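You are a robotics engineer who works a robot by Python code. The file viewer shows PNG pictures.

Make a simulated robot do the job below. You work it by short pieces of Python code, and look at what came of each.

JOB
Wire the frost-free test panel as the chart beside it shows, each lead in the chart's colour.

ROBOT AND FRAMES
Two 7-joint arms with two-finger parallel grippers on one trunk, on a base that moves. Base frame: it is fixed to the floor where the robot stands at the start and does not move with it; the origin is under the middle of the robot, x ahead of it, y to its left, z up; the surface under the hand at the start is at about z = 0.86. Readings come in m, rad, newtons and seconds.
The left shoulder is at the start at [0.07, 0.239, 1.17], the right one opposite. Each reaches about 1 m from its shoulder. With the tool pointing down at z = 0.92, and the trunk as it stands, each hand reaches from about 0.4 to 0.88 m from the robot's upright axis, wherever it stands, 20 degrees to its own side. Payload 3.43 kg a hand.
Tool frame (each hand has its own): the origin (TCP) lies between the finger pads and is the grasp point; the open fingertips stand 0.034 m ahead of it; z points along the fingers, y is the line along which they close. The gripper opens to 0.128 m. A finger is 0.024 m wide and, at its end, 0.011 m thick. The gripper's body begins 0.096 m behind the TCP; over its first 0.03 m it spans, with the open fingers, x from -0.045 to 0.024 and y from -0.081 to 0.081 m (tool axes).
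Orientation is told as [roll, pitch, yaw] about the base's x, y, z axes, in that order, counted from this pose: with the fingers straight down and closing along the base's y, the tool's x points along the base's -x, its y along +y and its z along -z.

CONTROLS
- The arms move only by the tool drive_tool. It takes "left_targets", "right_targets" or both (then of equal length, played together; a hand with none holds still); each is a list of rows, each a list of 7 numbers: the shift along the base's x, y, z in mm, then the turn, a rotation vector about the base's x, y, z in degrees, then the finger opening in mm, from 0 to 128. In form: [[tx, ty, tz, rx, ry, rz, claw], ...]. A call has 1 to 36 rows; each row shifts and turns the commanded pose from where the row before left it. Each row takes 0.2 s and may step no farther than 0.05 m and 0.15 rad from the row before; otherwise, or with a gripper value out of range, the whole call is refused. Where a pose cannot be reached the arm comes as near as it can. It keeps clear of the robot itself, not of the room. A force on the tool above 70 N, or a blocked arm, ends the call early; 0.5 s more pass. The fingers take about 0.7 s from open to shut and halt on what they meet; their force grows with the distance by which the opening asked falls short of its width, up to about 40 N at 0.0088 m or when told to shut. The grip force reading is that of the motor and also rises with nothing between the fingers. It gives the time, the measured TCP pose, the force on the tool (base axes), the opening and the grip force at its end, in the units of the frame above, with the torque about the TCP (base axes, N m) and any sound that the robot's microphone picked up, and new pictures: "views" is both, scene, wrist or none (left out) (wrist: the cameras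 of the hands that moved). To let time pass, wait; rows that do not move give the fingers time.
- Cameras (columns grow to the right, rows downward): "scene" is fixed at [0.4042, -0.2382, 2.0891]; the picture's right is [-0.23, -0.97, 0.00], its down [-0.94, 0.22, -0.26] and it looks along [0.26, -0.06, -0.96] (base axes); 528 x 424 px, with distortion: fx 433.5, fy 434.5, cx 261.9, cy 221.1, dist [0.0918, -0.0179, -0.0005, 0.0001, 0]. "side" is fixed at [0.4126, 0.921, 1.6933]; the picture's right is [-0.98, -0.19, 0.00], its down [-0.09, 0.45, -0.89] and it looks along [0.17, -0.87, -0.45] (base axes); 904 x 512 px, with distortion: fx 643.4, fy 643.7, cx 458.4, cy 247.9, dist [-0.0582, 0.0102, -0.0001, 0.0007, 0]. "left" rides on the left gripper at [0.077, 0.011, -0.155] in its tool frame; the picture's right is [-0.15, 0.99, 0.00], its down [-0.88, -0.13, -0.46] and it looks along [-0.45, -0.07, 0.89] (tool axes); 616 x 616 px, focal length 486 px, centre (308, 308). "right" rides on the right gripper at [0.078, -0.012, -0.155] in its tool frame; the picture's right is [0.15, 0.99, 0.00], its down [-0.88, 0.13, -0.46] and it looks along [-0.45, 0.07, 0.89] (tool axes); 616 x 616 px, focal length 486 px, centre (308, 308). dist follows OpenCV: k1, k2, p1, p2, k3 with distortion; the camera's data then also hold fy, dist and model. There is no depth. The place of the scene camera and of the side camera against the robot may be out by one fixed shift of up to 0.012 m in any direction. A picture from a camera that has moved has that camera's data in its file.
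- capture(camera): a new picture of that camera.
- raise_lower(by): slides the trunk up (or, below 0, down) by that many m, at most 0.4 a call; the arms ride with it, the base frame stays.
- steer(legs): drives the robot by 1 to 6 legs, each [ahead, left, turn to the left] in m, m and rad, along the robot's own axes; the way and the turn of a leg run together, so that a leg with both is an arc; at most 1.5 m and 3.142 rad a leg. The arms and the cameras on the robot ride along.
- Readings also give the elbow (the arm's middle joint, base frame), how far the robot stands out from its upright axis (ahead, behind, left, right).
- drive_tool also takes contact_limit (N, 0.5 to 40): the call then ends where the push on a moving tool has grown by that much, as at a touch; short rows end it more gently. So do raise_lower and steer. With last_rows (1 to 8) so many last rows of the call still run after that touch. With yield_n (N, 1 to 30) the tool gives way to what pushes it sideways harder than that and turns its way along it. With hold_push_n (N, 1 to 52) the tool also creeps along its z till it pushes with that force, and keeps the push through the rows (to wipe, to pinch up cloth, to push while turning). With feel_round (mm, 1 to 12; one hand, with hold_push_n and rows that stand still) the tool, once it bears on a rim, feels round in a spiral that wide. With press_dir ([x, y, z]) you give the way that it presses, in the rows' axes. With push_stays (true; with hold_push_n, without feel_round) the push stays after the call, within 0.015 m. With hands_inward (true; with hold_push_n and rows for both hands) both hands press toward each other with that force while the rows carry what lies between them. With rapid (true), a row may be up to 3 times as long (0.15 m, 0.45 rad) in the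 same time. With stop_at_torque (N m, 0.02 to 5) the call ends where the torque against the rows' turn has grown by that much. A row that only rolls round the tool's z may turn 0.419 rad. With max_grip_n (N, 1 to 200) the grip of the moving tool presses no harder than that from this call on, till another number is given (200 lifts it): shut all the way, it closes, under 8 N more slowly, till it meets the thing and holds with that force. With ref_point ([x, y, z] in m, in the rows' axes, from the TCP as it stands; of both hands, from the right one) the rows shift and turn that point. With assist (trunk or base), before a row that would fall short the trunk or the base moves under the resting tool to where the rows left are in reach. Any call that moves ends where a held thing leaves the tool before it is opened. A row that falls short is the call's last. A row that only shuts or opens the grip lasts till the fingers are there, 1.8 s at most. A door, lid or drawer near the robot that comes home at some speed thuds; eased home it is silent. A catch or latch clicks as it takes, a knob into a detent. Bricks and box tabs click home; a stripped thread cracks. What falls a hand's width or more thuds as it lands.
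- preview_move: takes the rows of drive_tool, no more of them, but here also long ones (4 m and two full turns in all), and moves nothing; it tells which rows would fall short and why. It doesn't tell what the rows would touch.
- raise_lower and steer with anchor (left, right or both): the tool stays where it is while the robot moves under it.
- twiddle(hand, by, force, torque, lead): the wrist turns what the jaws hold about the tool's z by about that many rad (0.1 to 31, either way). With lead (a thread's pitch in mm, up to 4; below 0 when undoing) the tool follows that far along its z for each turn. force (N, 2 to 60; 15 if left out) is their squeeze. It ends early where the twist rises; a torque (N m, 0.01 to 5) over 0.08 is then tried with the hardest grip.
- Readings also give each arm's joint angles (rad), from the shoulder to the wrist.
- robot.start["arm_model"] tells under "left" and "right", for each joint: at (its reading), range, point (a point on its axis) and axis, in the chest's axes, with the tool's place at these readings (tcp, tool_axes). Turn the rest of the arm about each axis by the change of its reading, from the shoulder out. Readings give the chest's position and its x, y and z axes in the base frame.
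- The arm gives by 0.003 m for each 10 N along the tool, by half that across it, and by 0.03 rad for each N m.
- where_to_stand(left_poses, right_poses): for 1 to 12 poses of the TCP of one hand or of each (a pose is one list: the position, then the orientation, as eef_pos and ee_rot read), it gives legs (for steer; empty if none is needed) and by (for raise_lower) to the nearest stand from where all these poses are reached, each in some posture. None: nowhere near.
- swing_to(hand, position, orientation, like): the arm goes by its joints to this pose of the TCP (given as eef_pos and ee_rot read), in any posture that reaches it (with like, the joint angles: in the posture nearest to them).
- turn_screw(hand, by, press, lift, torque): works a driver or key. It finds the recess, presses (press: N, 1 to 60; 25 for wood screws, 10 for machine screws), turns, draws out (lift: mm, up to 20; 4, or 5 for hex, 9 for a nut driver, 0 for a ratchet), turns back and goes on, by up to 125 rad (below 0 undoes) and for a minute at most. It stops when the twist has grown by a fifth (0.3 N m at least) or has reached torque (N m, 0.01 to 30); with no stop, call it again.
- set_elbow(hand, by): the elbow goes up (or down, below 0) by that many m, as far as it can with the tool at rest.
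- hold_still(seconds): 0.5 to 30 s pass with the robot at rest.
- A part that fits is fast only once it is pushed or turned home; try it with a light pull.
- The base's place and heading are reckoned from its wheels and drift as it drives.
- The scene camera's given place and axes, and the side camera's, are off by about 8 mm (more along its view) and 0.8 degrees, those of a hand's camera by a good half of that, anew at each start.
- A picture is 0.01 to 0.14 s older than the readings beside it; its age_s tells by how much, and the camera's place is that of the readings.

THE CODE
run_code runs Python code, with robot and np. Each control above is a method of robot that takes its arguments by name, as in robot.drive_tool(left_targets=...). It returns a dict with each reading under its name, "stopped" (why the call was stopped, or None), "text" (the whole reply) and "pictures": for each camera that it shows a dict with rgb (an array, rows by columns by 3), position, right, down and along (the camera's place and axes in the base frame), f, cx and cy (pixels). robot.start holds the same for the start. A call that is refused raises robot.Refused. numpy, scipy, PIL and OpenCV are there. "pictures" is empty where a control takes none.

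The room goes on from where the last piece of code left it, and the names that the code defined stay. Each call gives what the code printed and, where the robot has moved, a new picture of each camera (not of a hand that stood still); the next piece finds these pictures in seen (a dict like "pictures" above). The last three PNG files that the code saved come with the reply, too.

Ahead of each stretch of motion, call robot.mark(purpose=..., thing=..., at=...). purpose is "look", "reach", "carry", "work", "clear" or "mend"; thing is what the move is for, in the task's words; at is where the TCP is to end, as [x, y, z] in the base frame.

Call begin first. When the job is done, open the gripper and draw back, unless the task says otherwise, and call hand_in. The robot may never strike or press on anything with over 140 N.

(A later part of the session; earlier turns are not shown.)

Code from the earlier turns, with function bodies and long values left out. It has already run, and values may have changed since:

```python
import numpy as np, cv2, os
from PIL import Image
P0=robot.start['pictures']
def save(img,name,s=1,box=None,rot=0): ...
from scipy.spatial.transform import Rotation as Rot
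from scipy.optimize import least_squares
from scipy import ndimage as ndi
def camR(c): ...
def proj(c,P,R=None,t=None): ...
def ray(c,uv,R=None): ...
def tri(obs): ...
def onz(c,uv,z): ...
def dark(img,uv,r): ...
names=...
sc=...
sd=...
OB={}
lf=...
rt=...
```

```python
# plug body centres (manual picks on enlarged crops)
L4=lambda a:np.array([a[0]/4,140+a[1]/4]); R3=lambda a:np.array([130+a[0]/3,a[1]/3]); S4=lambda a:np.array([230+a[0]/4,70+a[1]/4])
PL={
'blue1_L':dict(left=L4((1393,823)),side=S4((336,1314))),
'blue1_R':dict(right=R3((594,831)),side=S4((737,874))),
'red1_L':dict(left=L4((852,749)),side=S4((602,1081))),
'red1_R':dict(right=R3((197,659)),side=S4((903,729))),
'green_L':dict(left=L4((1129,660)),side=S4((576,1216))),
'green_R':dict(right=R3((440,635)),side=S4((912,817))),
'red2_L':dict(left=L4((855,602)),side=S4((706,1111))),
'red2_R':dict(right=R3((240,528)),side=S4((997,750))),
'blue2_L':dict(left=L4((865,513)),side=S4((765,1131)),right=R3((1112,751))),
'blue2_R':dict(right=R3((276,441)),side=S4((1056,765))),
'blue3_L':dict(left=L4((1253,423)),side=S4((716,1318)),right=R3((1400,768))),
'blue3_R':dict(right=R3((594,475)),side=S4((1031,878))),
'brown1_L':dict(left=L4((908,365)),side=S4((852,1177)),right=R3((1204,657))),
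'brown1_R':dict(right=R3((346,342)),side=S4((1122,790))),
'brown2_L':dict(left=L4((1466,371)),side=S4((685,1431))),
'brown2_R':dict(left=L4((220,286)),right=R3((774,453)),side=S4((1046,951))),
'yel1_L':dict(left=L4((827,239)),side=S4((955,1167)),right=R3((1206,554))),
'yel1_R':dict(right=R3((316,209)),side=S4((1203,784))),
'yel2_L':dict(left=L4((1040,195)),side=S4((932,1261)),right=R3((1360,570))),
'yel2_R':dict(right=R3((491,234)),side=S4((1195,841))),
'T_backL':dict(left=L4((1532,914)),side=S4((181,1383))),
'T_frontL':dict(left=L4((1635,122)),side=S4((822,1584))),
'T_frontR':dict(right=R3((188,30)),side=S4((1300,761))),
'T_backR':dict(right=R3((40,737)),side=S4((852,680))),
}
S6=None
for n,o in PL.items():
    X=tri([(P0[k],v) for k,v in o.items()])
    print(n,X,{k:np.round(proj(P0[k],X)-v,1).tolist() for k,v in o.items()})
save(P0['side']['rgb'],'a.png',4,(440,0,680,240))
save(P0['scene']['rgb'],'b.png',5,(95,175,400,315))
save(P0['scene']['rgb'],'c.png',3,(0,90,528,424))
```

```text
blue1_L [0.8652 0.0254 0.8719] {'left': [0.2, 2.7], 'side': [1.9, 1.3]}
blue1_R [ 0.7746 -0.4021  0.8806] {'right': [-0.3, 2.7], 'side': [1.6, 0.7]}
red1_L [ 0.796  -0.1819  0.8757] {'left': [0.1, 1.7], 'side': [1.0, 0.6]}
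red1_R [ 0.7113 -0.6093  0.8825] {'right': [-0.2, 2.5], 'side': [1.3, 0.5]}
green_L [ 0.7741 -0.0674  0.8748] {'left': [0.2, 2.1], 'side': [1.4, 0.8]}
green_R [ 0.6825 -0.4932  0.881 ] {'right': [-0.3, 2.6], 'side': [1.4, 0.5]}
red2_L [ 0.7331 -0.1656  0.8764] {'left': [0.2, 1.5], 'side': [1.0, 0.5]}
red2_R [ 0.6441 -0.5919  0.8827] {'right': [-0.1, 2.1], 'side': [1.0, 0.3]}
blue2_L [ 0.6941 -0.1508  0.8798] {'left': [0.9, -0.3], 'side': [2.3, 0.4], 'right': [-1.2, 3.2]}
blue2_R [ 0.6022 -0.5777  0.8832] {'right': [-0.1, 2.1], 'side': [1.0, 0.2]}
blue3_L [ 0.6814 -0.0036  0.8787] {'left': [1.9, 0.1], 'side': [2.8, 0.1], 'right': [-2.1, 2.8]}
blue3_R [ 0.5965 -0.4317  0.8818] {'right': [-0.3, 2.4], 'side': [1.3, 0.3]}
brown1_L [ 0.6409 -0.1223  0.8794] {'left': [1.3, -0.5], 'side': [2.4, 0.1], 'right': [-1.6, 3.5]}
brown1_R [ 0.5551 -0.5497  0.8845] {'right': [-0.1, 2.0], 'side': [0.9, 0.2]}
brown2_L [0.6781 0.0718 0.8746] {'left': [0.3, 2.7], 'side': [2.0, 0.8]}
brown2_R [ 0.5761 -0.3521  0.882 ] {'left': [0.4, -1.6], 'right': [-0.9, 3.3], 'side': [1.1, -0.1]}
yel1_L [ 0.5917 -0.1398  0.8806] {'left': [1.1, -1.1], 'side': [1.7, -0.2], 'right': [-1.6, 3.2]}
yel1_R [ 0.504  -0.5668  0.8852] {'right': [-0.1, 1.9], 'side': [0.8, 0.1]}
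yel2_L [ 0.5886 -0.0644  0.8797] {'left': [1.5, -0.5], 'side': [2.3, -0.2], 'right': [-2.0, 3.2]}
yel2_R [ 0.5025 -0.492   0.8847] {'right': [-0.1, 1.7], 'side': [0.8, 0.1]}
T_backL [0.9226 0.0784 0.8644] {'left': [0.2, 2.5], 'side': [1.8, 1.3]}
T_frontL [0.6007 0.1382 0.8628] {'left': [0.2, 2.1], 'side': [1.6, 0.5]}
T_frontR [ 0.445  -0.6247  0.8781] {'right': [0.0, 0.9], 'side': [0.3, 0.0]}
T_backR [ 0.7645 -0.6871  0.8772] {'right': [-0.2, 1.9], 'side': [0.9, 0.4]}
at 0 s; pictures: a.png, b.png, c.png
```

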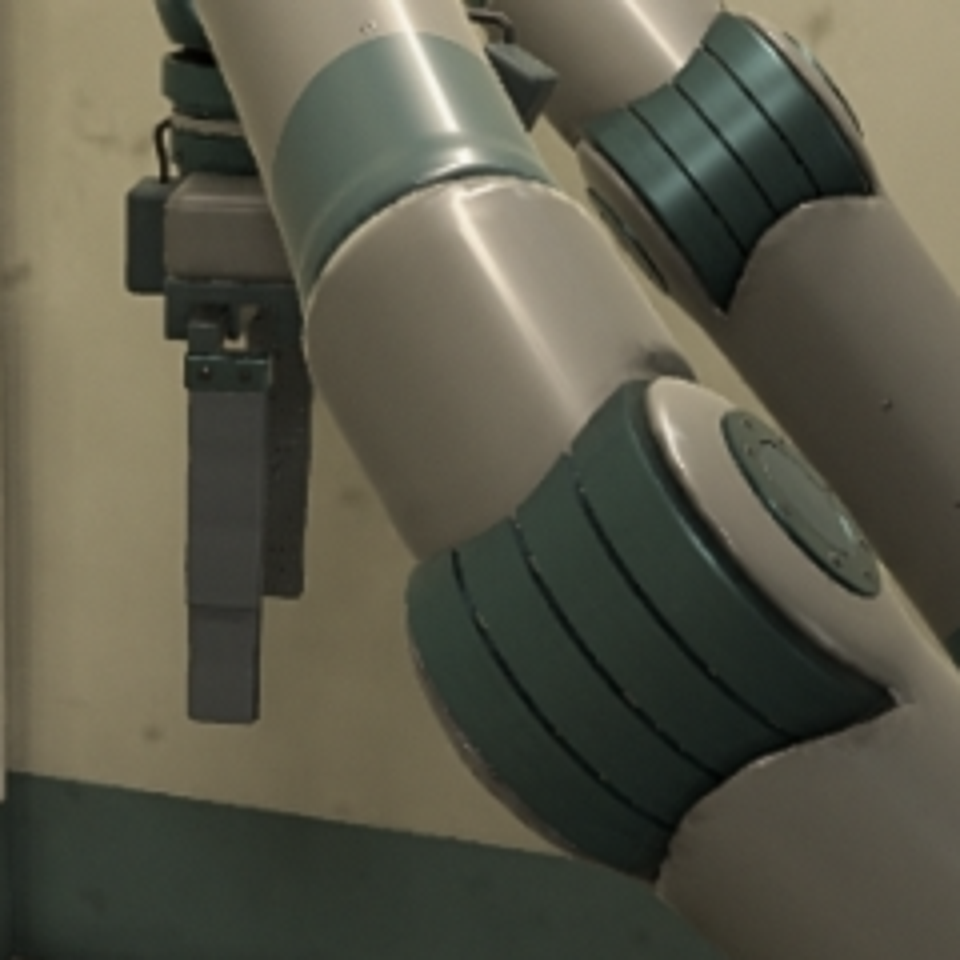

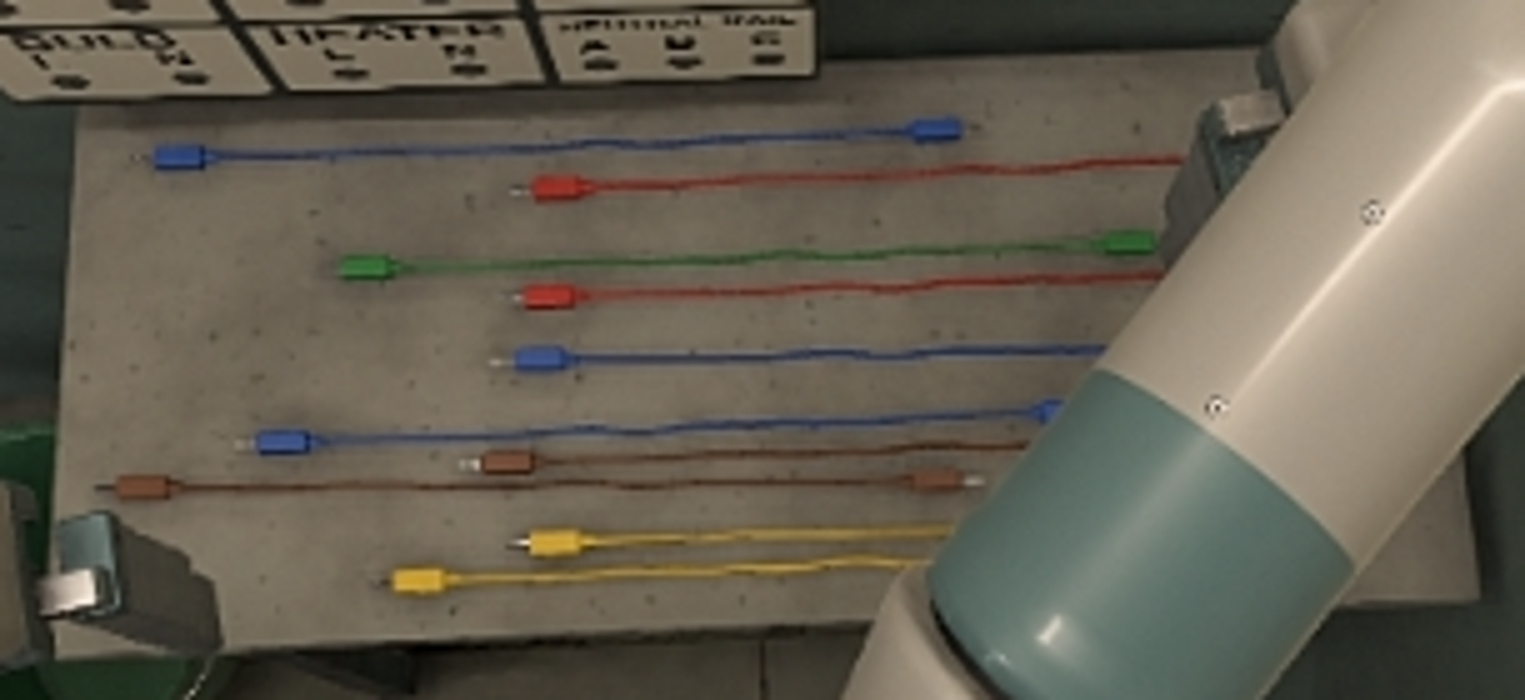

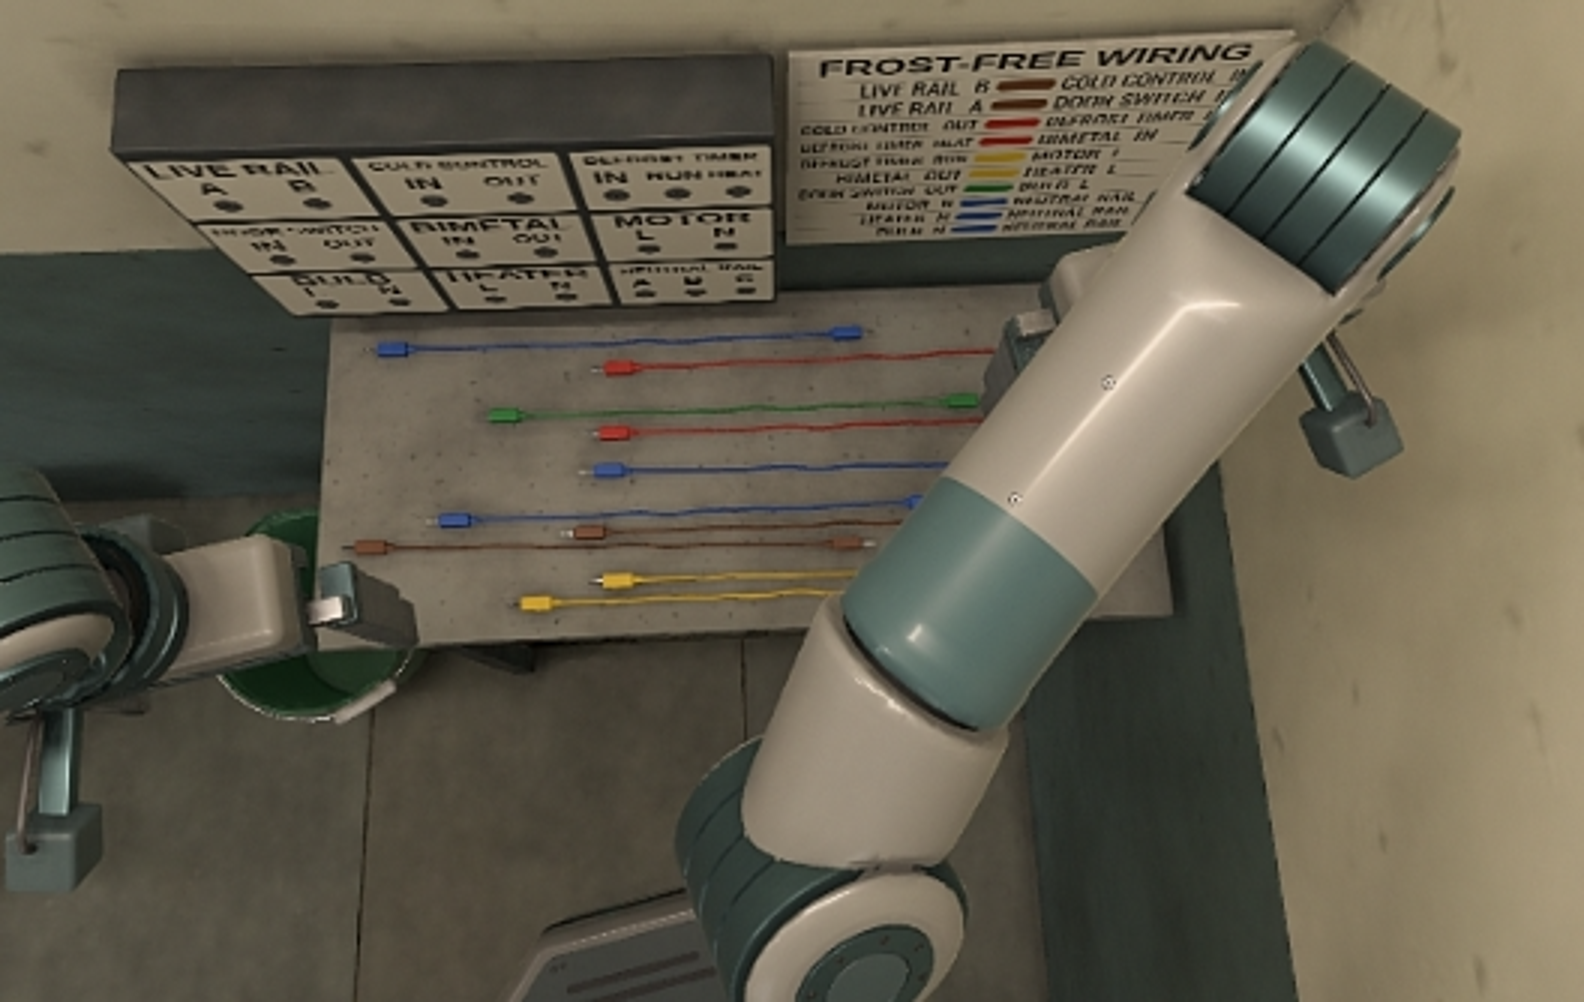

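```python
S5=lambda a:np.array([95+a[0]/5,175+a[1]/5])
for n,a in {'blue1_L':(179,157),'blue1_R':(937,130),'red1_L':(556,188),'green_L':(365,267),'green_R':(1129,242),'red2_L':(549,297),'blue2_L':(539,359),'blue3_L':(282,442),'brown1_L':(508,462),'brown2_L':(143,487),'brown2_R':(934,481),'yel1_L':(554,542),'yel2_L':(418,581),'T_frontR':(1479,598)}.items():
    PL[n]['scene']=S5(a)
grid={}
for r,(row) in enumerate([['B_L','B_N','H_L','H_N','NR_A','NR_B','NR_C'],['DS_IN','DS_OUT','BM_IN','BM_OUT','M_L','M_N'],['LR_A','LR_B','CC_IN','CC_OUT','DT_IN','DT_RUN','DT_HEAT']]):
    lay=[(1,1,0),(1,-1,0),(0,1,0),(0,-1,0)]+([(-1,0,1),(-1,0,0),(-1,0,-1)] if len(row)==7 else [(-1,1,0),(-1,-1,0)])
    for n,l in zip(row,lay): grid[n]=(r-1,)+l
def sockpos(pp,n):
    x,y,z,yaw,mp,a2,a3,rp=pp
    r,m,s2,s3=grid[n]
    u=m*mp+s2*a2+s3*a3
    return np.array([x-np.sin(yaw)*u,y+np.cos(yaw)*u,z+r*rp])
cams=['scene','side','left','right']; pn=list(PL)
def unpack(v):
    C={}
    for i,k in enumerate(cams):
        d=v[i*6:i*6+6]; C[k]=(camR(P0[k])@Rot.from_rotvec(d[3:]).as_matrix().T,np.array(P0[k]['position'])+d[:3])
    return C,v[24:32],v[32],v[33:].reshape(-1,2)
def res(v):
    C,pp,zt,xy=unpack(v); r=[]
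    for i,k in enumerate(cams):
        s=(0.008,0.010) if i<2 else (0.003,0.005)
        r+=list(v[i*6:i*6+3]/s[0])+list(v[i*6+3:i*6+6]/s[1])
    for n in names:
        for k,uv in OB[n].items(): r+=list((proj(P0[k],sockpos(pp,n),*C[k])-uv)/0.25)
    for n,p in zip(pn,xy):
        X=np.array([p[0],p[1],zt+(0 if n[0]=='T' else 0.006)])
        for k,uv in PL[n].items(): r+=list((proj(P0[k],X,*C[k])-uv)/0.6)
    return np.array(r)
v0=np.r_[np.zeros(24),0.815,-0.115,1.145,-0.19,0.14,0.03,0.042,0.1,0.865,np.array([tri([(P0[k],v) for k,v in PL[n].items()])[:2] for n in pn]).ravel()]
s=least_squares(res,v0,x_scale=0.01)
C0,pp0,zt0,xy0=unpack(s.x); cov=np.linalg.inv(s.jac.T@s.jac)
print(np.sqrt(np.mean(s.fun**2)),s.x[:24].reshape(4,6),pp0,zt0,np.sqrt(np.diag(cov))[24:33],np.degrees(pp0[3]))
nrm=np.array([np.cos(pp0[3]),np.sin(pp0[3]),0]); uu=np.array([-nrm[1],nrm[0],0]); ZZ=np.array([0,0,1.])
for n,p in zip(pn,xy0):
    d=np.r_[p-pp0[:2],0]; print(n,p,'n,u=',round(d@nrm,4),round(d@uu,4))
def cam0(k):
    c=dict(P0[k]); R,t=C0[k]; c['right'],c['down'],c['along']=R; c['position']=t; return c
def pf(X): d=np.array(X)-np.r_[pp0[:2],0]; return np.array([d@nrm,d@uu,X[2]])
def onplane(c,uv,p,n):
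    d=ray(c,uv);o=np.array(c['position']);return o+d*((p-o)@n)/(d@n)
pc=pp0[:3]
for nm,a in dict(tl=(166,492),bl=(265,1157),tr=(666,204),br=(694,742)).items(): print(nm,pf(onplane(cam0('side'),S4(a),pc,nrm)))
zt_=onplane(cam0('side'),S4((166,492)),pc,nrm)[2]
print('panel back top',pf(onz(cam0('side'),S4((50,469)),zt_)))
wall=pf(onz(cam0('side'),S4((50,469)),zt_))[0]
print('corner',pf(onplane(cam0('side'),S4((850,492)),pc+wall*nrm,nrm)))
```

```text
0.4070699780917273 [[-0.0039 -0.0062 -0.0056 -0.0052 -0.0078 -0.0043]
 [-0.0069 -0.0051 -0.0074  0.0034 -0.0029  0.0043]
 [-0.0024  0.003   0.0033  0.0103 -0.0044 -0.0059]
 [ 0.0039 -0.0014 -0.0014  0.004  -0.0028 -0.0015]] [ 0.8213 -0.1244  1.1333 -0.1939  0.1404  0.03    0.043   0.1002] 0.8673441961468674 [0.0029 0.0023 0.0033 0.003  0.0007 0.0002 0.0003 0.0006 0.0045] -11.110017883855221
blue1_L [0.8634 0.0332] n,u= 0.0109 0.1627
blue1_R [ 0.7789 -0.4004] n,u= 0.0116 -0.279
red1_L [ 0.7953 -0.1751] n,u= -0.0158 -0.0548
red1_R [ 0.7159 -0.6094] n,u= -0.01 -0.4963
green_L [ 0.7735 -0.0599] n,u= -0.0594 0.0541
green_R [ 0.6868 -0.492 ] n,u= -0.0612 -0.3867
red2_L [ 0.7326 -0.1586] n,u= -0.0805 -0.0507
red2_R [ 0.6486 -0.5918] n,u= -0.0794 -0.492
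blue2_L [ 0.6975 -0.1463] n,u= -0.1173 -0.0454
blue2_R [ 0.6066 -0.5776] n,u= -0.1234 -0.4861
blue3_L [0.6847 0.0022] n,u= -0.1585 0.0979
blue3_R [ 0.6005 -0.4299] n,u= -0.1578 -0.3424
brown1_L [ 0.6438 -0.1174] n,u= -0.1756 -0.0273
brown1_R [ 0.5594 -0.5494] n,u= -0.1752 -0.4676
brown2_L [0.6775 0.0802] n,u= -0.1806 0.173
brown2_R [ 0.5786 -0.349 ] n,u= -0.1949 -0.2672
yel1_L [ 0.5945 -0.1346] n,u= -0.2206 -0.0538
yel1_R [ 0.5079 -0.5669] n,u= -0.2223 -0.4946
yel2_L [ 0.5912 -0.0584] n,u= -0.2385 0.0204
yel2_R [ 0.5065 -0.491 ] n,u= -0.2383 -0.4204
T_backL [0.9201 0.0862] n,u= 0.0564 0.2257
T_frontL [0.5993 0.1478] n,u= -0.2704 0.2243
T_frontR [ 0.449 -0.625] n,u= -0.2689 -0.563
T_backR [ 0.7701 -0.6882] n,u= 0.0583 -0.5631
tl [-0.      0.2107  1.3152]
bl [-0.      0.2102  1.0019]
tr [-0.     -0.206   1.3154]
br [ 0.     -0.209   1.0014]
panel back top [0.0576 0.2079 1.3152]
corner [ 0.0576 -0.5641  1.0104]
at 0 s; pictures: none, as the robot has not moved
```

```python
AM=robot.start['arm_model']
def rv(a,t): 
    K=np.array([[0,-a[2],a[1]],[a[2],0,-a[0]],[-a[1],a[0],0]]); return np.eye(3)+np.sin(t)*K+(1-np.cos(t))*K@K
ARM={}
for h in ['left','right']:
    m=AM[h]; ax=np.array(m['axis']); ax/=np.linalg.norm(ax,axis=1)[:,None]
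    T=np.array(m['tool_axes']).T; U,_,Vt=np.linalg.svd(T)
    ARM[h]=dict(at=np.array(m['at']),rng=np.array(m['range']),pt=np.array(m['point']),ax=ax,tcp=np.array(m['tcp']),R=U@Vt)
def fk(h,q):
    m=ARM[h];R=np.eye(3);t=np.zeros(3);pts=[];axs=[]
    for i in range(7):
        pts.append(R@m['pt'][i]+t);axs.append(R@m['ax'][i])
        Ri=rv(m['ax'][i],q[i]-m['at'][i]); t=t+R@(m['pt'][i]-Ri@m['pt'][i]); R=R@Ri
    return R@m['tcp']+t,R@m['R'],np.array(pts),np.array(axs)
for h in ARM:
    p,R,pts,axs=fk(h,ARM[h]['at']); print(h,np.linalg.norm(pts[3]-pts[1]),np.linalg.norm(pts[5]-pts[3]),np.linalg.norm(p-pts[5]))
R0=np.diag([-1.,1,-1])
def R_of(rpy): return Rot.from_euler('xyz',rpy).as_matrix()@R0
def rpy_of(R): return Rot.from_matrix(R@R0.T).as_euler('xyz')
def toolR(pin,th,roll=0):
    pin=np.array(pin,float);pin/=np.linalg.norm(pin)
    dn=-ZZ-(-ZZ@pin)*pin; dn/=np.linalg.norm(dn); dn=rv(pin,roll)@dn
    z=np.sin(th)*pin+np.cos(th)*dn; x=-np.cos(th)*pin+np.sin(th)*dn
    return np.array([x,np.cross(z,x),z]).T
def W(n,u,z): return np.r_[pp0[:2],0]+n*nrm+u*uu+z*ZZ
th=np.radians(35)
print(rpy_of(toolR(nrm,th)),rpy_of(toolR(uu,th)),rpy_of(toolR(-uu,th)))
def rowto(p0,Ra,p1,Rb,w): return list((p1-p0)*1000)+list(np.degrees(Rot.from_matrix(Rb@Ra.T).as_rotvec()))+[w]
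S=robot.start
pl=W(-0.158,0.098,0.9);pr=W(-0.158,-0.342,0.9)
r=robot.preview_move(left_targets=[rowto(np.array(S['left_eef_pos']),R_of(S['left_ee_rot']),pl,toolR(uu,th),30)],right_targets=[rowto(np.array(S['right_eef_pos']),R_of(S['right_ee_rot']),pr,toolR(-uu,th),30)])
print(r)
# gripper outline check
def overlay(c,pts,name,s,box):
    im=np.array(Image.fromarray(c['rgb']).crop(box).resize(((box[2]-box[0])*s,(box[3]-box[1])*s),Image.BICUBIC))
    for P in pts:
        q=(proj(c,np.array(P))-box[:2])*s
        cv2.polylines(im,[np.round(q).astype(np.int32)],False,(255,0,0),1,cv2.LINE_AA)
    Image.fromarray(im).save(name)
p=np.array(S['left_eef_pos']);R=R_of(S['left_ee_rot'])
def rect(x0,x1,y0,y1,z): return [p+R@np.array(v) for v in [(x0,y0,z),(x1,y0,z),(x1,y1,z),(x0,y1,z),(x0,y0,z)]]
Ls=[rect(-.012,.012,-.075,-.064,.034),rect(-.012,.012,.064,.075,.034),rect(-.024,.024,-.05,.05,-.11),rect(-.024,.024,-.05,.05,-.15),rect(.062,.092,-.004,.026,-.165)]
overlay(cam0('scene'),Ls,'a.png',6,(0,230,160,400))
overlay(cam0('side'),Ls,'b.png',5,(440,0,600,200))
```

```text
left 0.4296167943644662 0.3382218354867113 0.23600646177594375
right 0.42966681277473595 0.33820569185038857 0.2360062075454796
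[-0.     -0.6109 -0.1939] [ 0.     -0.6109  1.3769] [ 0.     -0.6109 -1.7647]
{'stopped': None, 'text': "right hand would fall short: row 1 (row 1: the arm would meet the robot's body; short by 0.32 m and 1.134 rad; another posture of the arm reaches the last pose; with assist the robot looks for a place from which the rows are in reach)", 'right hand would fall short': "row 1 (row 1: the arm would meet the robot's body; short by 0.32 m and 1.134 rad; another posture of the arm reaches the last pose; with assist the robot looks for a place from which the rows are in reach)", 'pictures': {}}
at 0 s; pictures: scene, side, a.png, b.png
```

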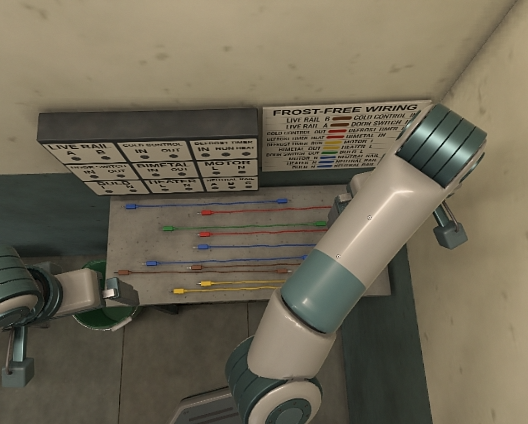

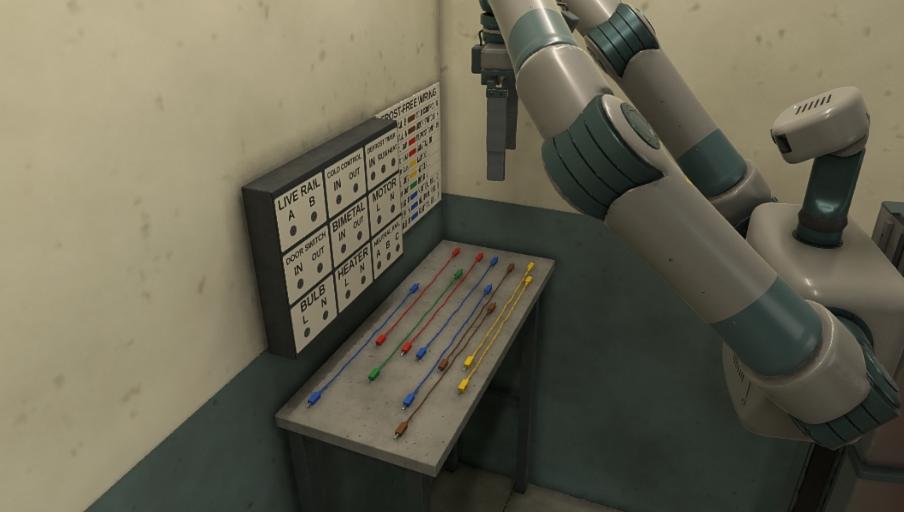

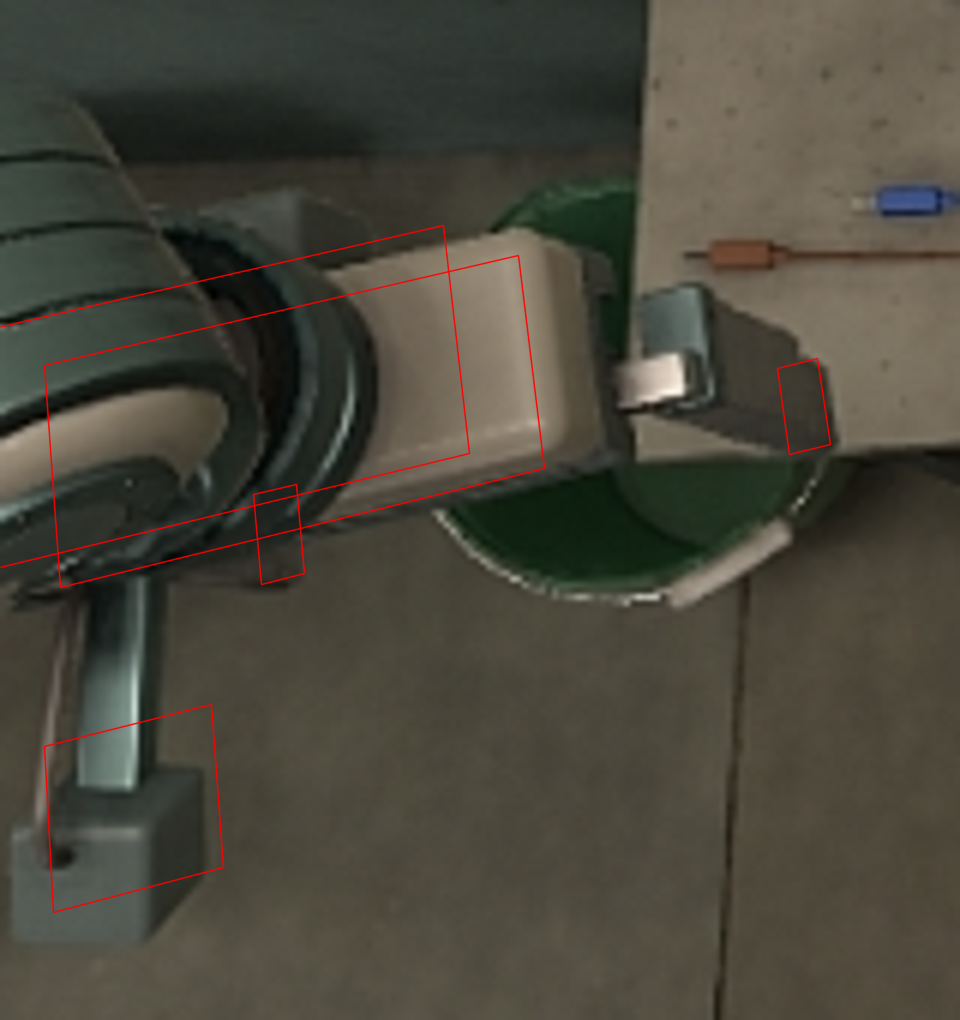

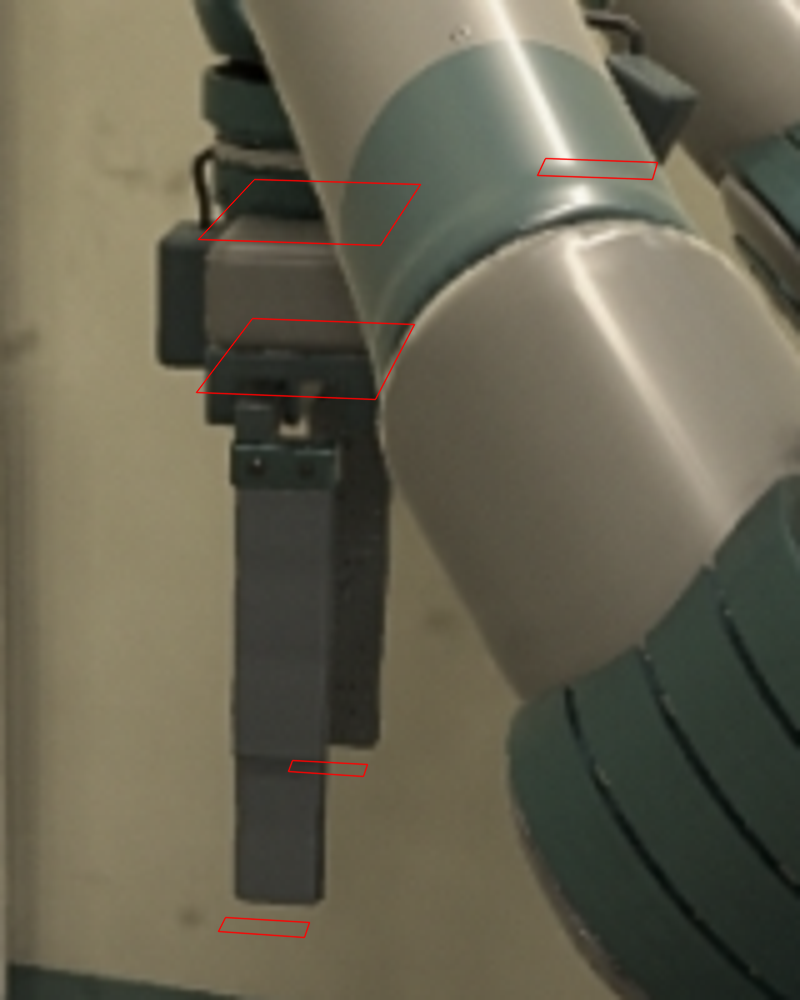

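```python
import time
def toolR(pin,th,roll=0,top=True):
    pin=np.array(pin,float);pin/=np.linalg.norm(pin)
    dn=-ZZ-(-ZZ@pin)*pin; dn/=np.linalg.norm(dn); dn=rv(pin,roll)@dn
    z=np.sin(th)*pin+np.cos(th)*dn; x=-np.cos(th)*pin+np.sin(th)*dn
    if top: x=-x
    return np.array([x,np.cross(z,x),z]).T
# analytic S-R-S solutions over the swivel angle, vectorised
def rvN(a,t):
    K=np.array([[0,-a[2],a[1]],[a[2],0,-a[0]],[-a[1],a[0],0]]); t=np.asarray(t)[:,None,None]
    return np.eye(3)+np.sin(t)*K+(1-np.cos(t))*(K@K)
def euler3(Rs,a1,a2,a3):
    # Rs = rot(a1,t1) rot(a2,t2) rot(a3,t3); two branches
    v=Rs@a3; c=v@a1
    A=a1@a3-(a1@a2)*(a2@a3); B=a1@np.cross(a2,a3); D=c-(a1@a2)*(a2@a3)
    ph=np.arctan2(B,A); de=np.arccos(np.clip(D/np.hypot(A,B),-1,1)); out=[]
    for sg in (1,-1):
        t2=ph+sg*de; R2=rvN(a2,t2); w=R2@a3
        wp=w-np.outer(w@a1,a1); vp=v-np.outer(v@a1,a1)
        t1=np.arctan2(np.cross(wp,vp)@a1,(wp*vp).sum(1))
        R3=np.transpose(rvN(a1,t1)@R2,(0,2,1))@Rs
        e=np.cross(a3,a2); e/=np.linalg.norm(e); f=R3@e
        t3=np.arctan2(np.cross(e,f)@a3,f@e); out.append(np.stack([t1,t2,t3],1))
    return out
wrap=lambda a:(a+np.pi)%(2*np.pi)-np.pi
SW=np.radians(np.arange(0,360,5))
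def ikall(h,p,R):
    m=ARM[h];S_=m['pt'][1];E=m['pt'][3];Wr=m['pt'][5]
    Rt=R@m['R'].T; w=p+Rt@(Wr-m['tcp']); d=np.linalg.norm(w-S_)
    a=m['ax'][3]; u_=Wr-E; v_=S_-E
    A=v_@(u_-a*(a@u_));B=v_@np.cross(a,u_);D=(u_@u_+v_@v_-d*d)/2-(a@u_)*(a@v_)
    if abs(D)>np.hypot(A,B): return None
    ts=[wrap(np.arctan2(B,A)+s*np.arccos(D/np.hypot(A,B))) for s in(1,-1)]
    t4=max(ts,key=lambda t:wrap(t+m['at'][3])); R4=rv(a,t4); w0=E+R4@u_-S_
    Ra=Rot.align_vectors([w-S_],[w0])[0].as_matrix()
    Rs=rvN((w-S_)/d,SW)@Ra; el=S_+Rs@(E-S_)
    Rw=np.transpose(Rs@R4,(0,2,1))@Rt
    Q=[];EL=[]
    for q1 in euler3(Rs,*m['ax'][:3]):
        for q2 in euler3(Rw,*m['ax'][4:]):
            Q.append(np.c_[q1,np.full(len(SW),t4),q2]+m['at']);EL.append(el)
    Q=np.vstack(Q);EL=np.vstack(EL); mid=m['rng'].mean(1); Q=wrap(Q-mid)+mid
    mar=np.minimum(Q-m['rng'][:,0],m['rng'][:,1]-Q).min(1)
    return Q,EL,mar,w
def stand(n,u,hd,z): return W(n,u,z),rv(ZZ,pp0[3]+hd)
def best(h,p,R,st,br=None,full=False):
    o,Rb=st; r=ikall(h,Rb.T@(p-o),Rb.T@R)
    if r is None: return (-9,None,None) if full else -9
    Q,EL,mar,w=r; ew=EL@Rb.T+o; d=ew-np.r_[pp0[:2],0]; en,eu=d@nrm,d@uu
    sg=1 if h=='left' else -1
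    ok=(eu>-0.564+0.08)&(en<-0.12)&((ew[:,2]>0.95)|(en<-0.35))&((sg*EL[:,1]>0.2)|((EL[:,0]>0.25)&(sg*EL[:,1]>0.06)))
    if br is not None: ok&=(Q[:,5]*br>0)
    mar=np.where(ok,mar,-5); i=mar.argmax()
    return (mar[i],Q[i],pf(ew[i])) if full else mar[i]
Q,EL,mar,w=ikall('left',*fk('left',ARM['left']['at'])[:2]); i=np.abs(Q-ARM['left']['at']).max(1).argmin(); print(Q[i],np.abs(fk('left',Q[i])[0]-ARM['left']['tcp']).max())
ZT=0.86
def tcp_for(tip,R): return tip-0.034*R[:,2]
def poses(h,th,top):
    out=[]
    if h=='left':
        for n,u in [(-0.016,-0.055),(-0.08,-0.051),(-0.22,-0.054),(-0.18,0.173),(0.011,0.163),(-0.238,0.02)]:
            R=toolR(uu,th,0,top); out.append((tcp_for(W(n,u,ZT+0.01),R),R))
        so=[(0.17,1.03),(0.17,1.23),(-0.17,1.13),(-0.03,1.03),(-0.11,1.13),(-0.03,1.23)]
    else:
        for n,u in [(-0.01,-0.496),(-0.22,-0.495),(-0.195,-0.267),(0.011,-0.279),(-0.12,-0.486)]:
            R=toolR(-uu,th,0,top); out.append((tcp_for(W(n,u,ZT+0.01),R),R))
        so=[(-0.183,1.03),(-0.183,1.23),(0.17,1.13),(0.11,1.13),(0.03,1.23),(-0.03,1.13)]
    R=toolR(nrm,th,0,top)
    for u,z in so:
        for n in(-0.015,-0.10): out.append((tcp_for(W(n,u,z),R),R))
    return out
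t=time.time();rows=[]
for top in (True,False):
  for thd in (35,45,55):
    PS={h:poses(h,np.radians(thd),top) for h in ARM}; rr=[]
    for n in(-0.62,-0.68,-0.74):
      for u in(-0.04,-0.12):
        for hd in(-0.15,0,0.19):
          for z in(1.17,1.3,1.43):
            st=stand(n,u,hd,z)
            sc_={h:[min(best(h,p,R,st,br) for p,R in PS[h]) for br in(1,-1)] for h in ARM}
            rr.append((min(max(sc_['left']),max(sc_['right'])),n,u,hd,z,np.round(sc_['left'],2),np.round(sc_['right'],2)))
    rr.sort(key=lambda a:-a[0]); print(top,thd,round(time.time()-t))
    for a in rr[:4]: print('   ',a)
```

```text
[ 2.3199  0.1635 -1.4828  1.1657 -0.9226  2.0084 -1.9546] 1.0234868508263162e-16
True 35 10
    (np.float64(0.04816572566353017), -0.68, -0.04, 0, 1.3, array([-0.06,  0.06]), array([-0.03,  0.05]))
    (np.float64(0.014230844024205658), -0.68, -0.12, 0.19, 1.17, array([-0.05,  0.07]), array([0.01, 0.01]))
    (np.float64(-0.015189987371266422), -0.68, -0.04, 0, 1.17, array([-0.06,  0.14]), array([-0.09, -0.02]))
    (np.float64(-0.016885041714593374), -0.62, -0.04, 0, 1.3, array([-0.02, -0.02]), array([0.01, 0.01]))
True 45 21
    (np.float64(-0.1004580318922943), -0.62, -0.04, 0, 1.3, array([-0.1, -0.1]), array([-0.06, -0.06]))
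    (np.float64(-0.12095747360623355), -0.62, -0.04, 0, 1.17, array([-0.12, -0.12]), array([-0.08, -0.08]))
    (np.float64(-0.1629444121955239), -0.62, -0.12, 0.19, 1.17, array([-0.1 ,  0.02]), array([-0.16, -0.16]))
    (np.float64(-0.22600669158531117), -0.62, -0.04, -0.15, 1.17, array([-0.23, -0.23]), array([-0.17, -0.17]))
True 55 30
    (np.float64(-5.0), -0.62, -0.04, -0.15, 1.17, array([-0.33, -0.33]), array([-5., -5.]))
    (np.float64(-5.0), -0.62, -0.04, -0.15, 1.3, array([-0.28, -0.28]), array([-5., -5.]))
    (np.float64(-5.0), -0.62, -0.04, 0, 1.17, array([-5., -5.]), array([-0.17, -0.17]))
    (np.float64(-5.0), -0.62, -0.12, -0.15, 1.17, array([-0.31, -0.31]), array([-5., -5.]))
False 35 42
    (np.float64(0.04810001290299315), -0.68, -0.04, 0, 1.3, array([ 0.06, -0.06]), array([ 0.05, -0.03]))
    (np.float64(0.014157536493509648), -0.68, -0.12, 0.19, 1.17, array([ 0.07, -0.05]), array([0.01, 0.01]))
    (np.float64(0.005922505806851053), -0.68, -0.04, 0, 1.17, array([ 0.14, -0.06]), array([ 0.01, -0.09]))
    (np.float64(-0.01682888719743536), -0.62, -0.04, 0, 1.3, array([-0.02, -0.02]), array([0.01, 0.01]))
False 45 52
    (np.float64(-0.10043950243277999), -0.62, -0.04, 0, 1.3, array([-0.1, -0.1]), array([-0.06, -0.06]))
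    (np.float64(-0.12089195483608028), -0.62, -0.04, 0, 1.17, array([-0.12, -0.12]), array([-0.08, -0.08]))
    (np.float64(-0.16291822146991697), -0.62, -0.12, 0.19, 1.17, array([ 0.02, -0.1 ]), array([-0.16, -0.16]))
    (np.float64(-0.2259231884350874), -0.62, -0.04, -0.15, 1.17, array([-0.23, -0.23]), array([-0.17, -0.17]))
False 55 61
    (np.float64(-5.0), -0.62, -0.04, -0.15, 1.17, array([-0.33, -0.33]), array([-5., -5.]))
    (np.float64(-5.0), -0.62, -0.04, -0.15, 1.3, array([-0.28, -0.28]), array([-5., -5.]))
    (np.float64(-5.0), -0.62, -0.04, 0, 1.17, array([-5., -5.]), array([-0.17, -0.17]))
    (np.float64(-5.0), -0.62, -0.12, -0.15, 1.17, array([-0.3, -0.3]), array([-5., -5.]))
at 0 s; pictures: none, as the robot has not moved
```

```python
for thd,st_ in [(35,(-0.66,-0.06,0.05,1.25)),(45,(-0.64,-0.06,0.05,1.25))]:
  st=stand(*st_);print('=====',thd)
  for h in ARM:
    for p,R in poses(h,np.radians(thd),True):
        s=''
        for br in(1,-1):
            m,q,e=best(h,p,R,st,br,True); s+=f' | {m:5.2f} {np.round(q,2) if q is not None else None} {np.round(e,2) if e is not None else None}'
        print(h,np.round(pf(p),2),s)
for z in (0.15,0.3): print([np.round(pf(onz(cam0('scene'),a,z)),3) for a in [(170,422),(182,402),(228,389)]])
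```

```text
2.41 -2.17  1.03  2.19] [-0.25 -0.43  1.49] |  0.11 [ 2.25  0.4  -2.41  2.41  0.97 -1.03 -0.95] [-0.25 -0.43  1.49]
right [-0.03 -0.18  1.26]  |  0.47 [ 2.41  0.56 -2.1   2.01 -1.56  1.15  1.44] [-0.31 -0.48  1.52] |  0.47 [ 2.41  0.56 -2.1   2.01  1.58 -1.15 -1.7 ] [-0.31 -0.48  1.52]
right [-0.12 -0.18  1.26]  |  0.27 [ 2.67  0.49 -2.29  2.24 -1.48  0.98  1.6 ] [-0.38 -0.46  1.59] |  0.27 [ 2.67  0.49 -2.29  2.24  1.66 -0.98 -1.54] [-0.38 -0.46  1.59]
right [-0.03  0.17  1.16]  |  0.23 [ 1.82 -0.18 -1.6   1.4  -1.93  1.57  1.63] [-0.19 -0.17  1.35] |  0.23 [ 1.82 -0.18 -1.6   1.4   1.22 -1.57 -1.51] [-0.19 -0.17  1.35]
right [-0.12  0.17  1.16]  |  0.21 [ 1.86 -0.19 -1.59  1.62 -1.87  1.66  1.85] [-0.19 -0.16  1.37] |  0.21 [ 1.86 -0.19 -1.59  1.62  1.27 -1.66 -1.29] [-0.19 -0.16  1.37]
right [-0.03  0.11  1.16]  |  0.37 [ 1.78 -0.03 -1.56  1.59 -1.96  1.63  1.65] [-0.17 -0.23  1.34] |  0.37 [ 1.78 -0.03 -1.56  1.59  1.18 -1.63 -1.49] [-0.17 -0.23  1.34]
right [-0.12  0.11  1.16]  |  0.35 [ 1.89 -0.06 -1.61  1.8  -1.85  1.64  1.9 ] [-0.18 -0.22  1.38] |  0.35 [ 1.89 -0.06 -1.61  1.8   1.29 -1.64 -1.24] [-0.18 -0.22  1.38]
right [-0.03  0.03  1.26]  |  0.54 [ 2.13  0.14 -1.73  1.68 -1.64  1.44  1.59] [-0.22 -0.3   1.48] |  0.54 [ 2.13  0.14 -1.73  1.68  1.5  -1.44 -1.55] [-0.22 -0.3   1.48]
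right [-0.12  0.03  1.26]  |  0.54 [ 2.22  0.13 -1.71  1.9  -1.57  1.46  1.8 ] [-0.24 -0.3   1.51] |  0.54 [ 2.22  0.13 -1.71  1.9   1.58 -1.46 -1.34] [-0.24 -0.3   1.51]
right [-0.03 -0.03  1.16]  |  0.60 [ 2.08  0.25 -1.91  1.91 -1.79  1.29  1.75] [-0.21 -0.35  1.45] |  0.60 [ 2.08  0.25 -1.91  1.91  1.36 -1.29 -1.39] [-0.21 -0.35  1.45]
right [-0.12 -0.03  1.16]  |  0.38 [ 2.4   0.11 -2.15  2.14 -1.67  1.01  2.03] [-0.28 -0.3   1.56] |  0.38 [ 2.4   0.11 -2.15  2.14  1.47 -1.01 -1.11] [-0.28 -0.3   1.56]
===== 45
left [-0.02 -0.08  0.89]  | -0.00 [ 1.31 -0.36 -1.77  0.73 -2.04  2.01  2.6 ] [-0.2   0.02  1.15] | -0.00 [ 1.31 -0.36 -1.77  0.73  1.11 -2.01 -0.54] [-0.2   0.02  1.15]
left [-0.08 -0.08  0.89]  |  0.08 [ 1.48 -0.3  -2.06  1.1  -1.59  1.89  2.92] [-0.18  0.05  1.2 ] |  0.10 [ 1.48 -0.3  -2.06  1.1   1.55 -1.89 -0.22] [-0.18  0.05  1.2 ]
left [-0.22 -0.08  0.89]  |  0.09 [ 1.51 -0.29 -2.05  1.55 -1.44  1.88 -2.91] [-0.18  0.05  1.21] |  0.12 [ 1.51 -0.29 -2.05  1.55  1.7  -1.88  0.23] [-0.18  0.05  1.21]
left [-0.18  0.15  0.89]  |  0.01 [ 1.73  0.09 -2.35  1.94 -1.55  1.57 -2.99] [-0.16  0.22  1.3 ] |  0.28 [ 1.64  0.18 -2.22  1.94  1.51 -1.73  0.15] [-0.16  0.25  1.26]
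left [0.01 0.14 0.89]  |  0.29 [ 1.59  0.05 -2.22  1.24 -1.67  1.68  2.71] [-0.16  0.2   1.24] |  0.33 [ 1.59  0.05 -2.22  1.24  1.48 -1.68 -0.43] [-0.16  0.2   1.24]
left [-0.24 -0.    0.89]  |  0.18 [ 1.59 -0.17 -2.14  1.8  -1.42  1.75 -2.82] [-0.16  0.1   1.24] |  0.23 [ 1.59 -0.17 -2.14  1.8   1.72 -1.75  0.32] [-0.16  0.1   1.24]
left [-0.04  0.17  1.05]  |  0.22 [ 1.84  0.79 -2.01  2.3  -2.42  1.25  1.69] [-0.29  0.48  1.32] |  0.22 [ 1.84  0.79 -2.01  2.3   0.72 -1.25 -1.45] [-0.29  0.48  1.32]
left [-0.12  0.17  1.05]  | -0.04 [-1.17  2.37  0.95  2.55 -2.49  1.34  1.94] [-0.29  0.48  1.36] | -0.04 [-1.17  2.37  0.95  2.55  0.65 -1.34 -1.2 ] [-0.29  0.48  1.36]
left [-0.04  0.17  1.25]  |  0.33 [ 2.06  0.82 -1.66  2.19 -1.91  1.41  1.36] [-0.32  0.49  1.4 ] |  0.33 [ 2.06  0.82 -1.66  2.19  1.24 -1.41 -1.78] [-0.32  0.49  1.4 ]
left [-0.12  0.17  1.25]  |  0.09 [-1.02  2.27  1.53  2.42 -1.83  1.5   1.52] [-0.35  0.5   1.41] |  0.09 [-1.02  2.27  1.53  2.42  1.31 -1.5  -1.62] [-0.35  0.5   1.41]
left [-0.04 -0.17  1.15]  |  0.38 [ 1.85 -0.02 -1.67  1.83 -2.08  1.58  1.82] [-0.17  0.16  1.37] |  0.38 [ 1.85 -0.02 -1.67  1.83  1.06 -1.58 -1.32] [-0.17  0.16  1.37]
left [-0.12 -0.17  1.15]  |  0.33 [ 1.92 -0.07 -1.66  2.03 -2.    1.68  2.05] [-0.18  0.14  1.4 ] |  0.33 [ 1.92 -0.07 -1.66  2.03  1.14 -1.68 -1.09] [-0.18  0.14  1.4 ]
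left [-0.04 -0.03  1.05]  |  0.39 [ 1.85  0.25 -1.97  2.12 -2.28  1.4   1.99] [-0.18  0.28  1.35] |  0.39 [ 1.85  0.25 -1.97  2.12  0.86 -1.4  -1.15] [-0.18  0.28  1.35]
left [-0.12 -0.03  1.05]  |  0.17 [ 1.9   0.18 -1.99  2.35 -2.25  1.53  2.24] [-0.18  0.25  1.38] |  0.17 [ 1.9   0.18 -1.99  2.35  0.89 -1.53 -0.9 ] [-0.18  0.25  1.38]
left [-0.04 -0.11  1.15]  |  0.50 [ 1.98  0.1  -1.8   1.96 -2.03  1.45  1.89] [-0.19  0.21  1.42] |  0.50 [ 1.98  0.1  -1.8   1.96  1.11 -1.45 -1.25] [-0.19  0.21  1.42]
left [-0.12 -0.11  1.15]  |  0.34 [ 2.05  0.05 -1.78  2.17 -1.96  1.53  2.12] [-0.2   0.19  1.44] |  0.34 [ 2.05  0.05 -1.78  2.17  1.18 -1.53 -1.02] [-0.2   0.19  1.44]
left [-0.04 -0.03  1.25]  |  0.49 [ 2.09  0.32 -1.68  2.02 -1.88  1.47  1.69] [-0.23  0.31  1.46] |  0.49 [ 2.09  0.32 -1.68  2.02  1.26 -1.47 -1.45] [-0.23  0.31  1.46]
left [-0.12 -0.03  1.25]  |  0.28 [ 2.17  0.31 -1.64  2.23 -1.79  1.55  1.9 ] [-0.25  0.3   1.49] |  0.28 [ 2.17  0.31 -1.64  2.23  1.35 -1.55 -1.25] [-0.25  0.3   1.49]
right [-0.01 -0.47  0.89]  |  0.06 [ 1.77  0.53 -2.5   1.6  -1.78  1.44  2.72] [-0.18 -0.47  1.3 ] |  0.06 [ 1.77  0.53 -2.5   1.6   1.36 -1.44 -0.42] [-0.18 -0.47  1.3 ]
right [-0.22 -0.47  0.89]  |  0.01 [ 0.15 -0.1   0.16  2.27  2.1   1.99  0.81] [-0.47 -0.25  0.83] |  0.01 [ 0.15 -0.1   0.16  2.27 -1.04 -1.99 -2.34] [-0.47 -0.25  0.83]
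right [-0.2  -0.24  0.89]  |  0.13 [ 1.68  0.19 -2.29  2.02 -1.55  1.65 -2.87] [-0.14 -0.33  1.28] |  0.28 [ 1.63  0.23 -2.22  2.02  1.55 -1.73  0.27] [-0.14 -0.35  1.26]
right [ 0.01 -0.25  0.89]  |  0.22 [ 1.58  0.21 -2.15  1.36 -1.72  1.74  2.78] [-0.14 -0.34  1.24] |  0.33 [ 1.62  0.18 -2.24  1.36  1.49 -1.68 -0.35] [-0.13 -0.33  1.25]
right [-0.12 -0.46  0.89]  |  0.14 [ 0.38 -0.26  0.31  1.98  1.99  1.77  0.81] [-0.38 -0.19  0.88] |  0.14 [ 0.38 -0.26  0.31  1.98 -1.16 -1.77 -2.33] [-0.38 -0.19  0.88]
right [-0.04 -0.18  1.05]  |  0.19 [ 2.08  0.48 -2.32  2.32 -2.38  1.2   2.14] [-0.2  -0.45  1.43] |  0.19 [ 2.08  0.48 -2.32  2.32  0.76 -1.2  -1.  ] [-0.2  -0.45  1.43]
right [-0.12 -0.18  1.05]  | -0.05 [ 2.31  0.17 -2.59  2.56 -2.5   1.14  2.67] [-0.23 -0.33  1.52] | -0.05 [ 2.31  0.17 -2.59  2.56  0.64 -1.14 -0.47] [-0.23 -0.33  1.52]
right [-0.04 -0.18  1.25]  |  0.31 [ 2.48  0.55 -2.17  2.21 -1.81  1.11  1.72] [-0.31 -0.48  1.54] |  0.31 [ 2.48  0.55 -2.17  2.21  1.33 -1.11 -1.42] [-0.31 -0.48  1.54]
right [-0.12 -0.18  1.25]  |  0.09 [ 2.81  0.38 -2.42  2.43 -1.77  0.86  1.96] [-0.4  -0.43  1.63] |  0.09 [ 2.81  0.38 -2.42  2.43  1.38 -0.86 -1.18] [-0.4  -0.43  1.63]
right [-0.04  0.17  1.15]  |  0.22 [ 1.72 -0.18 -1.54  1.57 -2.19  1.74  1.74] [-0.16 -0.16  1.32] |  0.22 [ 1.72 -0.18 -1.54  1.57  0.95 -1.74 -1.4 ] [-0.16 -0.16  1.32]
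right [-0.12  0.17  1.15]  |  0.17 [ 1.83 -0.23 -1.6   1.76 -2.04  1.78  1.99] [-0.17 -0.15  1.36] |  0.17 [ 1.83 -0.23 -1.6   1.76  1.1  -1.78 -1.15] [-0.17 -0.15  1.36]
right [-0.04  0.11  1.15]  |  0.35 [ 1.86 -0.05 -1.68  1.75 -2.06  1.62  1.86] [-0.16 -0.22  1.37] |  0.35 [ 1.86 -0.05 -1.68  1.75  1.08 -1.62 -1.28] [-0.16 -0.22  1.37]
right [-0.12  0.11  1.15]  |  0.29 [ 1.92 -0.11 -1.67  1.94 -1.97  1.71  2.08] [-0.17 -0.2   1.39] |  0.29 [ 1.92 -0.11 -1.67  1.94  1.17 -1.71 -1.06] [-0.17 -0.2   1.39]
right [-0.04  0.03  1.25]  |  0.53 [ 2.18  0.13 -1.78  1.87 -1.8   1.44  1.81] [-0.21 -0.3   1.49] |  0.53 [ 2.18  0.13 -1.78  1.87  1.35 -1.44 -1.33] [-0.21 -0.3   1.49]
right [-0.12  0.03  1.25]  |  0.45 [ 2.42  0.06 -1.88  2.06 -1.64  1.3   2.04] [-0.27 -0.27  1.57] |  0.45 [ 2.42  0.06 -1.88  2.06  1.5  -1.3  -1.11] [-0.27 -0.27  1.57]
right [-0.04 -0.03  1.15]  |  0.43 [ 2.23  0.16 -2.09  2.08 -1.95  1.21  2.07] [-0.21 -0.32  1.5 ] |  0.43 [ 2.23  0.16 -2.09  2.08  1.19 -1.21 -1.07] [-0.21 -0.32  1.5 ]
right [-0.12 -0.03  1.15]  |  0.23 [ 2.59 -0.1  -2.31  2.29 -1.89  0.87  2.44] [-0.33 -0.21  1.6 ] |  0.23 [ 2.59 -0.1  -2.31  2.29  1.25 -0.87 -0.7 ] [-0.33 -0.21  1.6 ]
[array([-0.666,  0.175,  0.15 ]), array([-0.595,  0.129,  0.15 ]), array([-0.556, -0.059,  0.15 ])]
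[array([-0.644,  0.146,  0.3  ]), array([-0.579,  0.104,  0.3  ]), array([-0.543, -0.07 ,  0.3  ])]
at 0 s; pictures: none, as the robot has not moved
```

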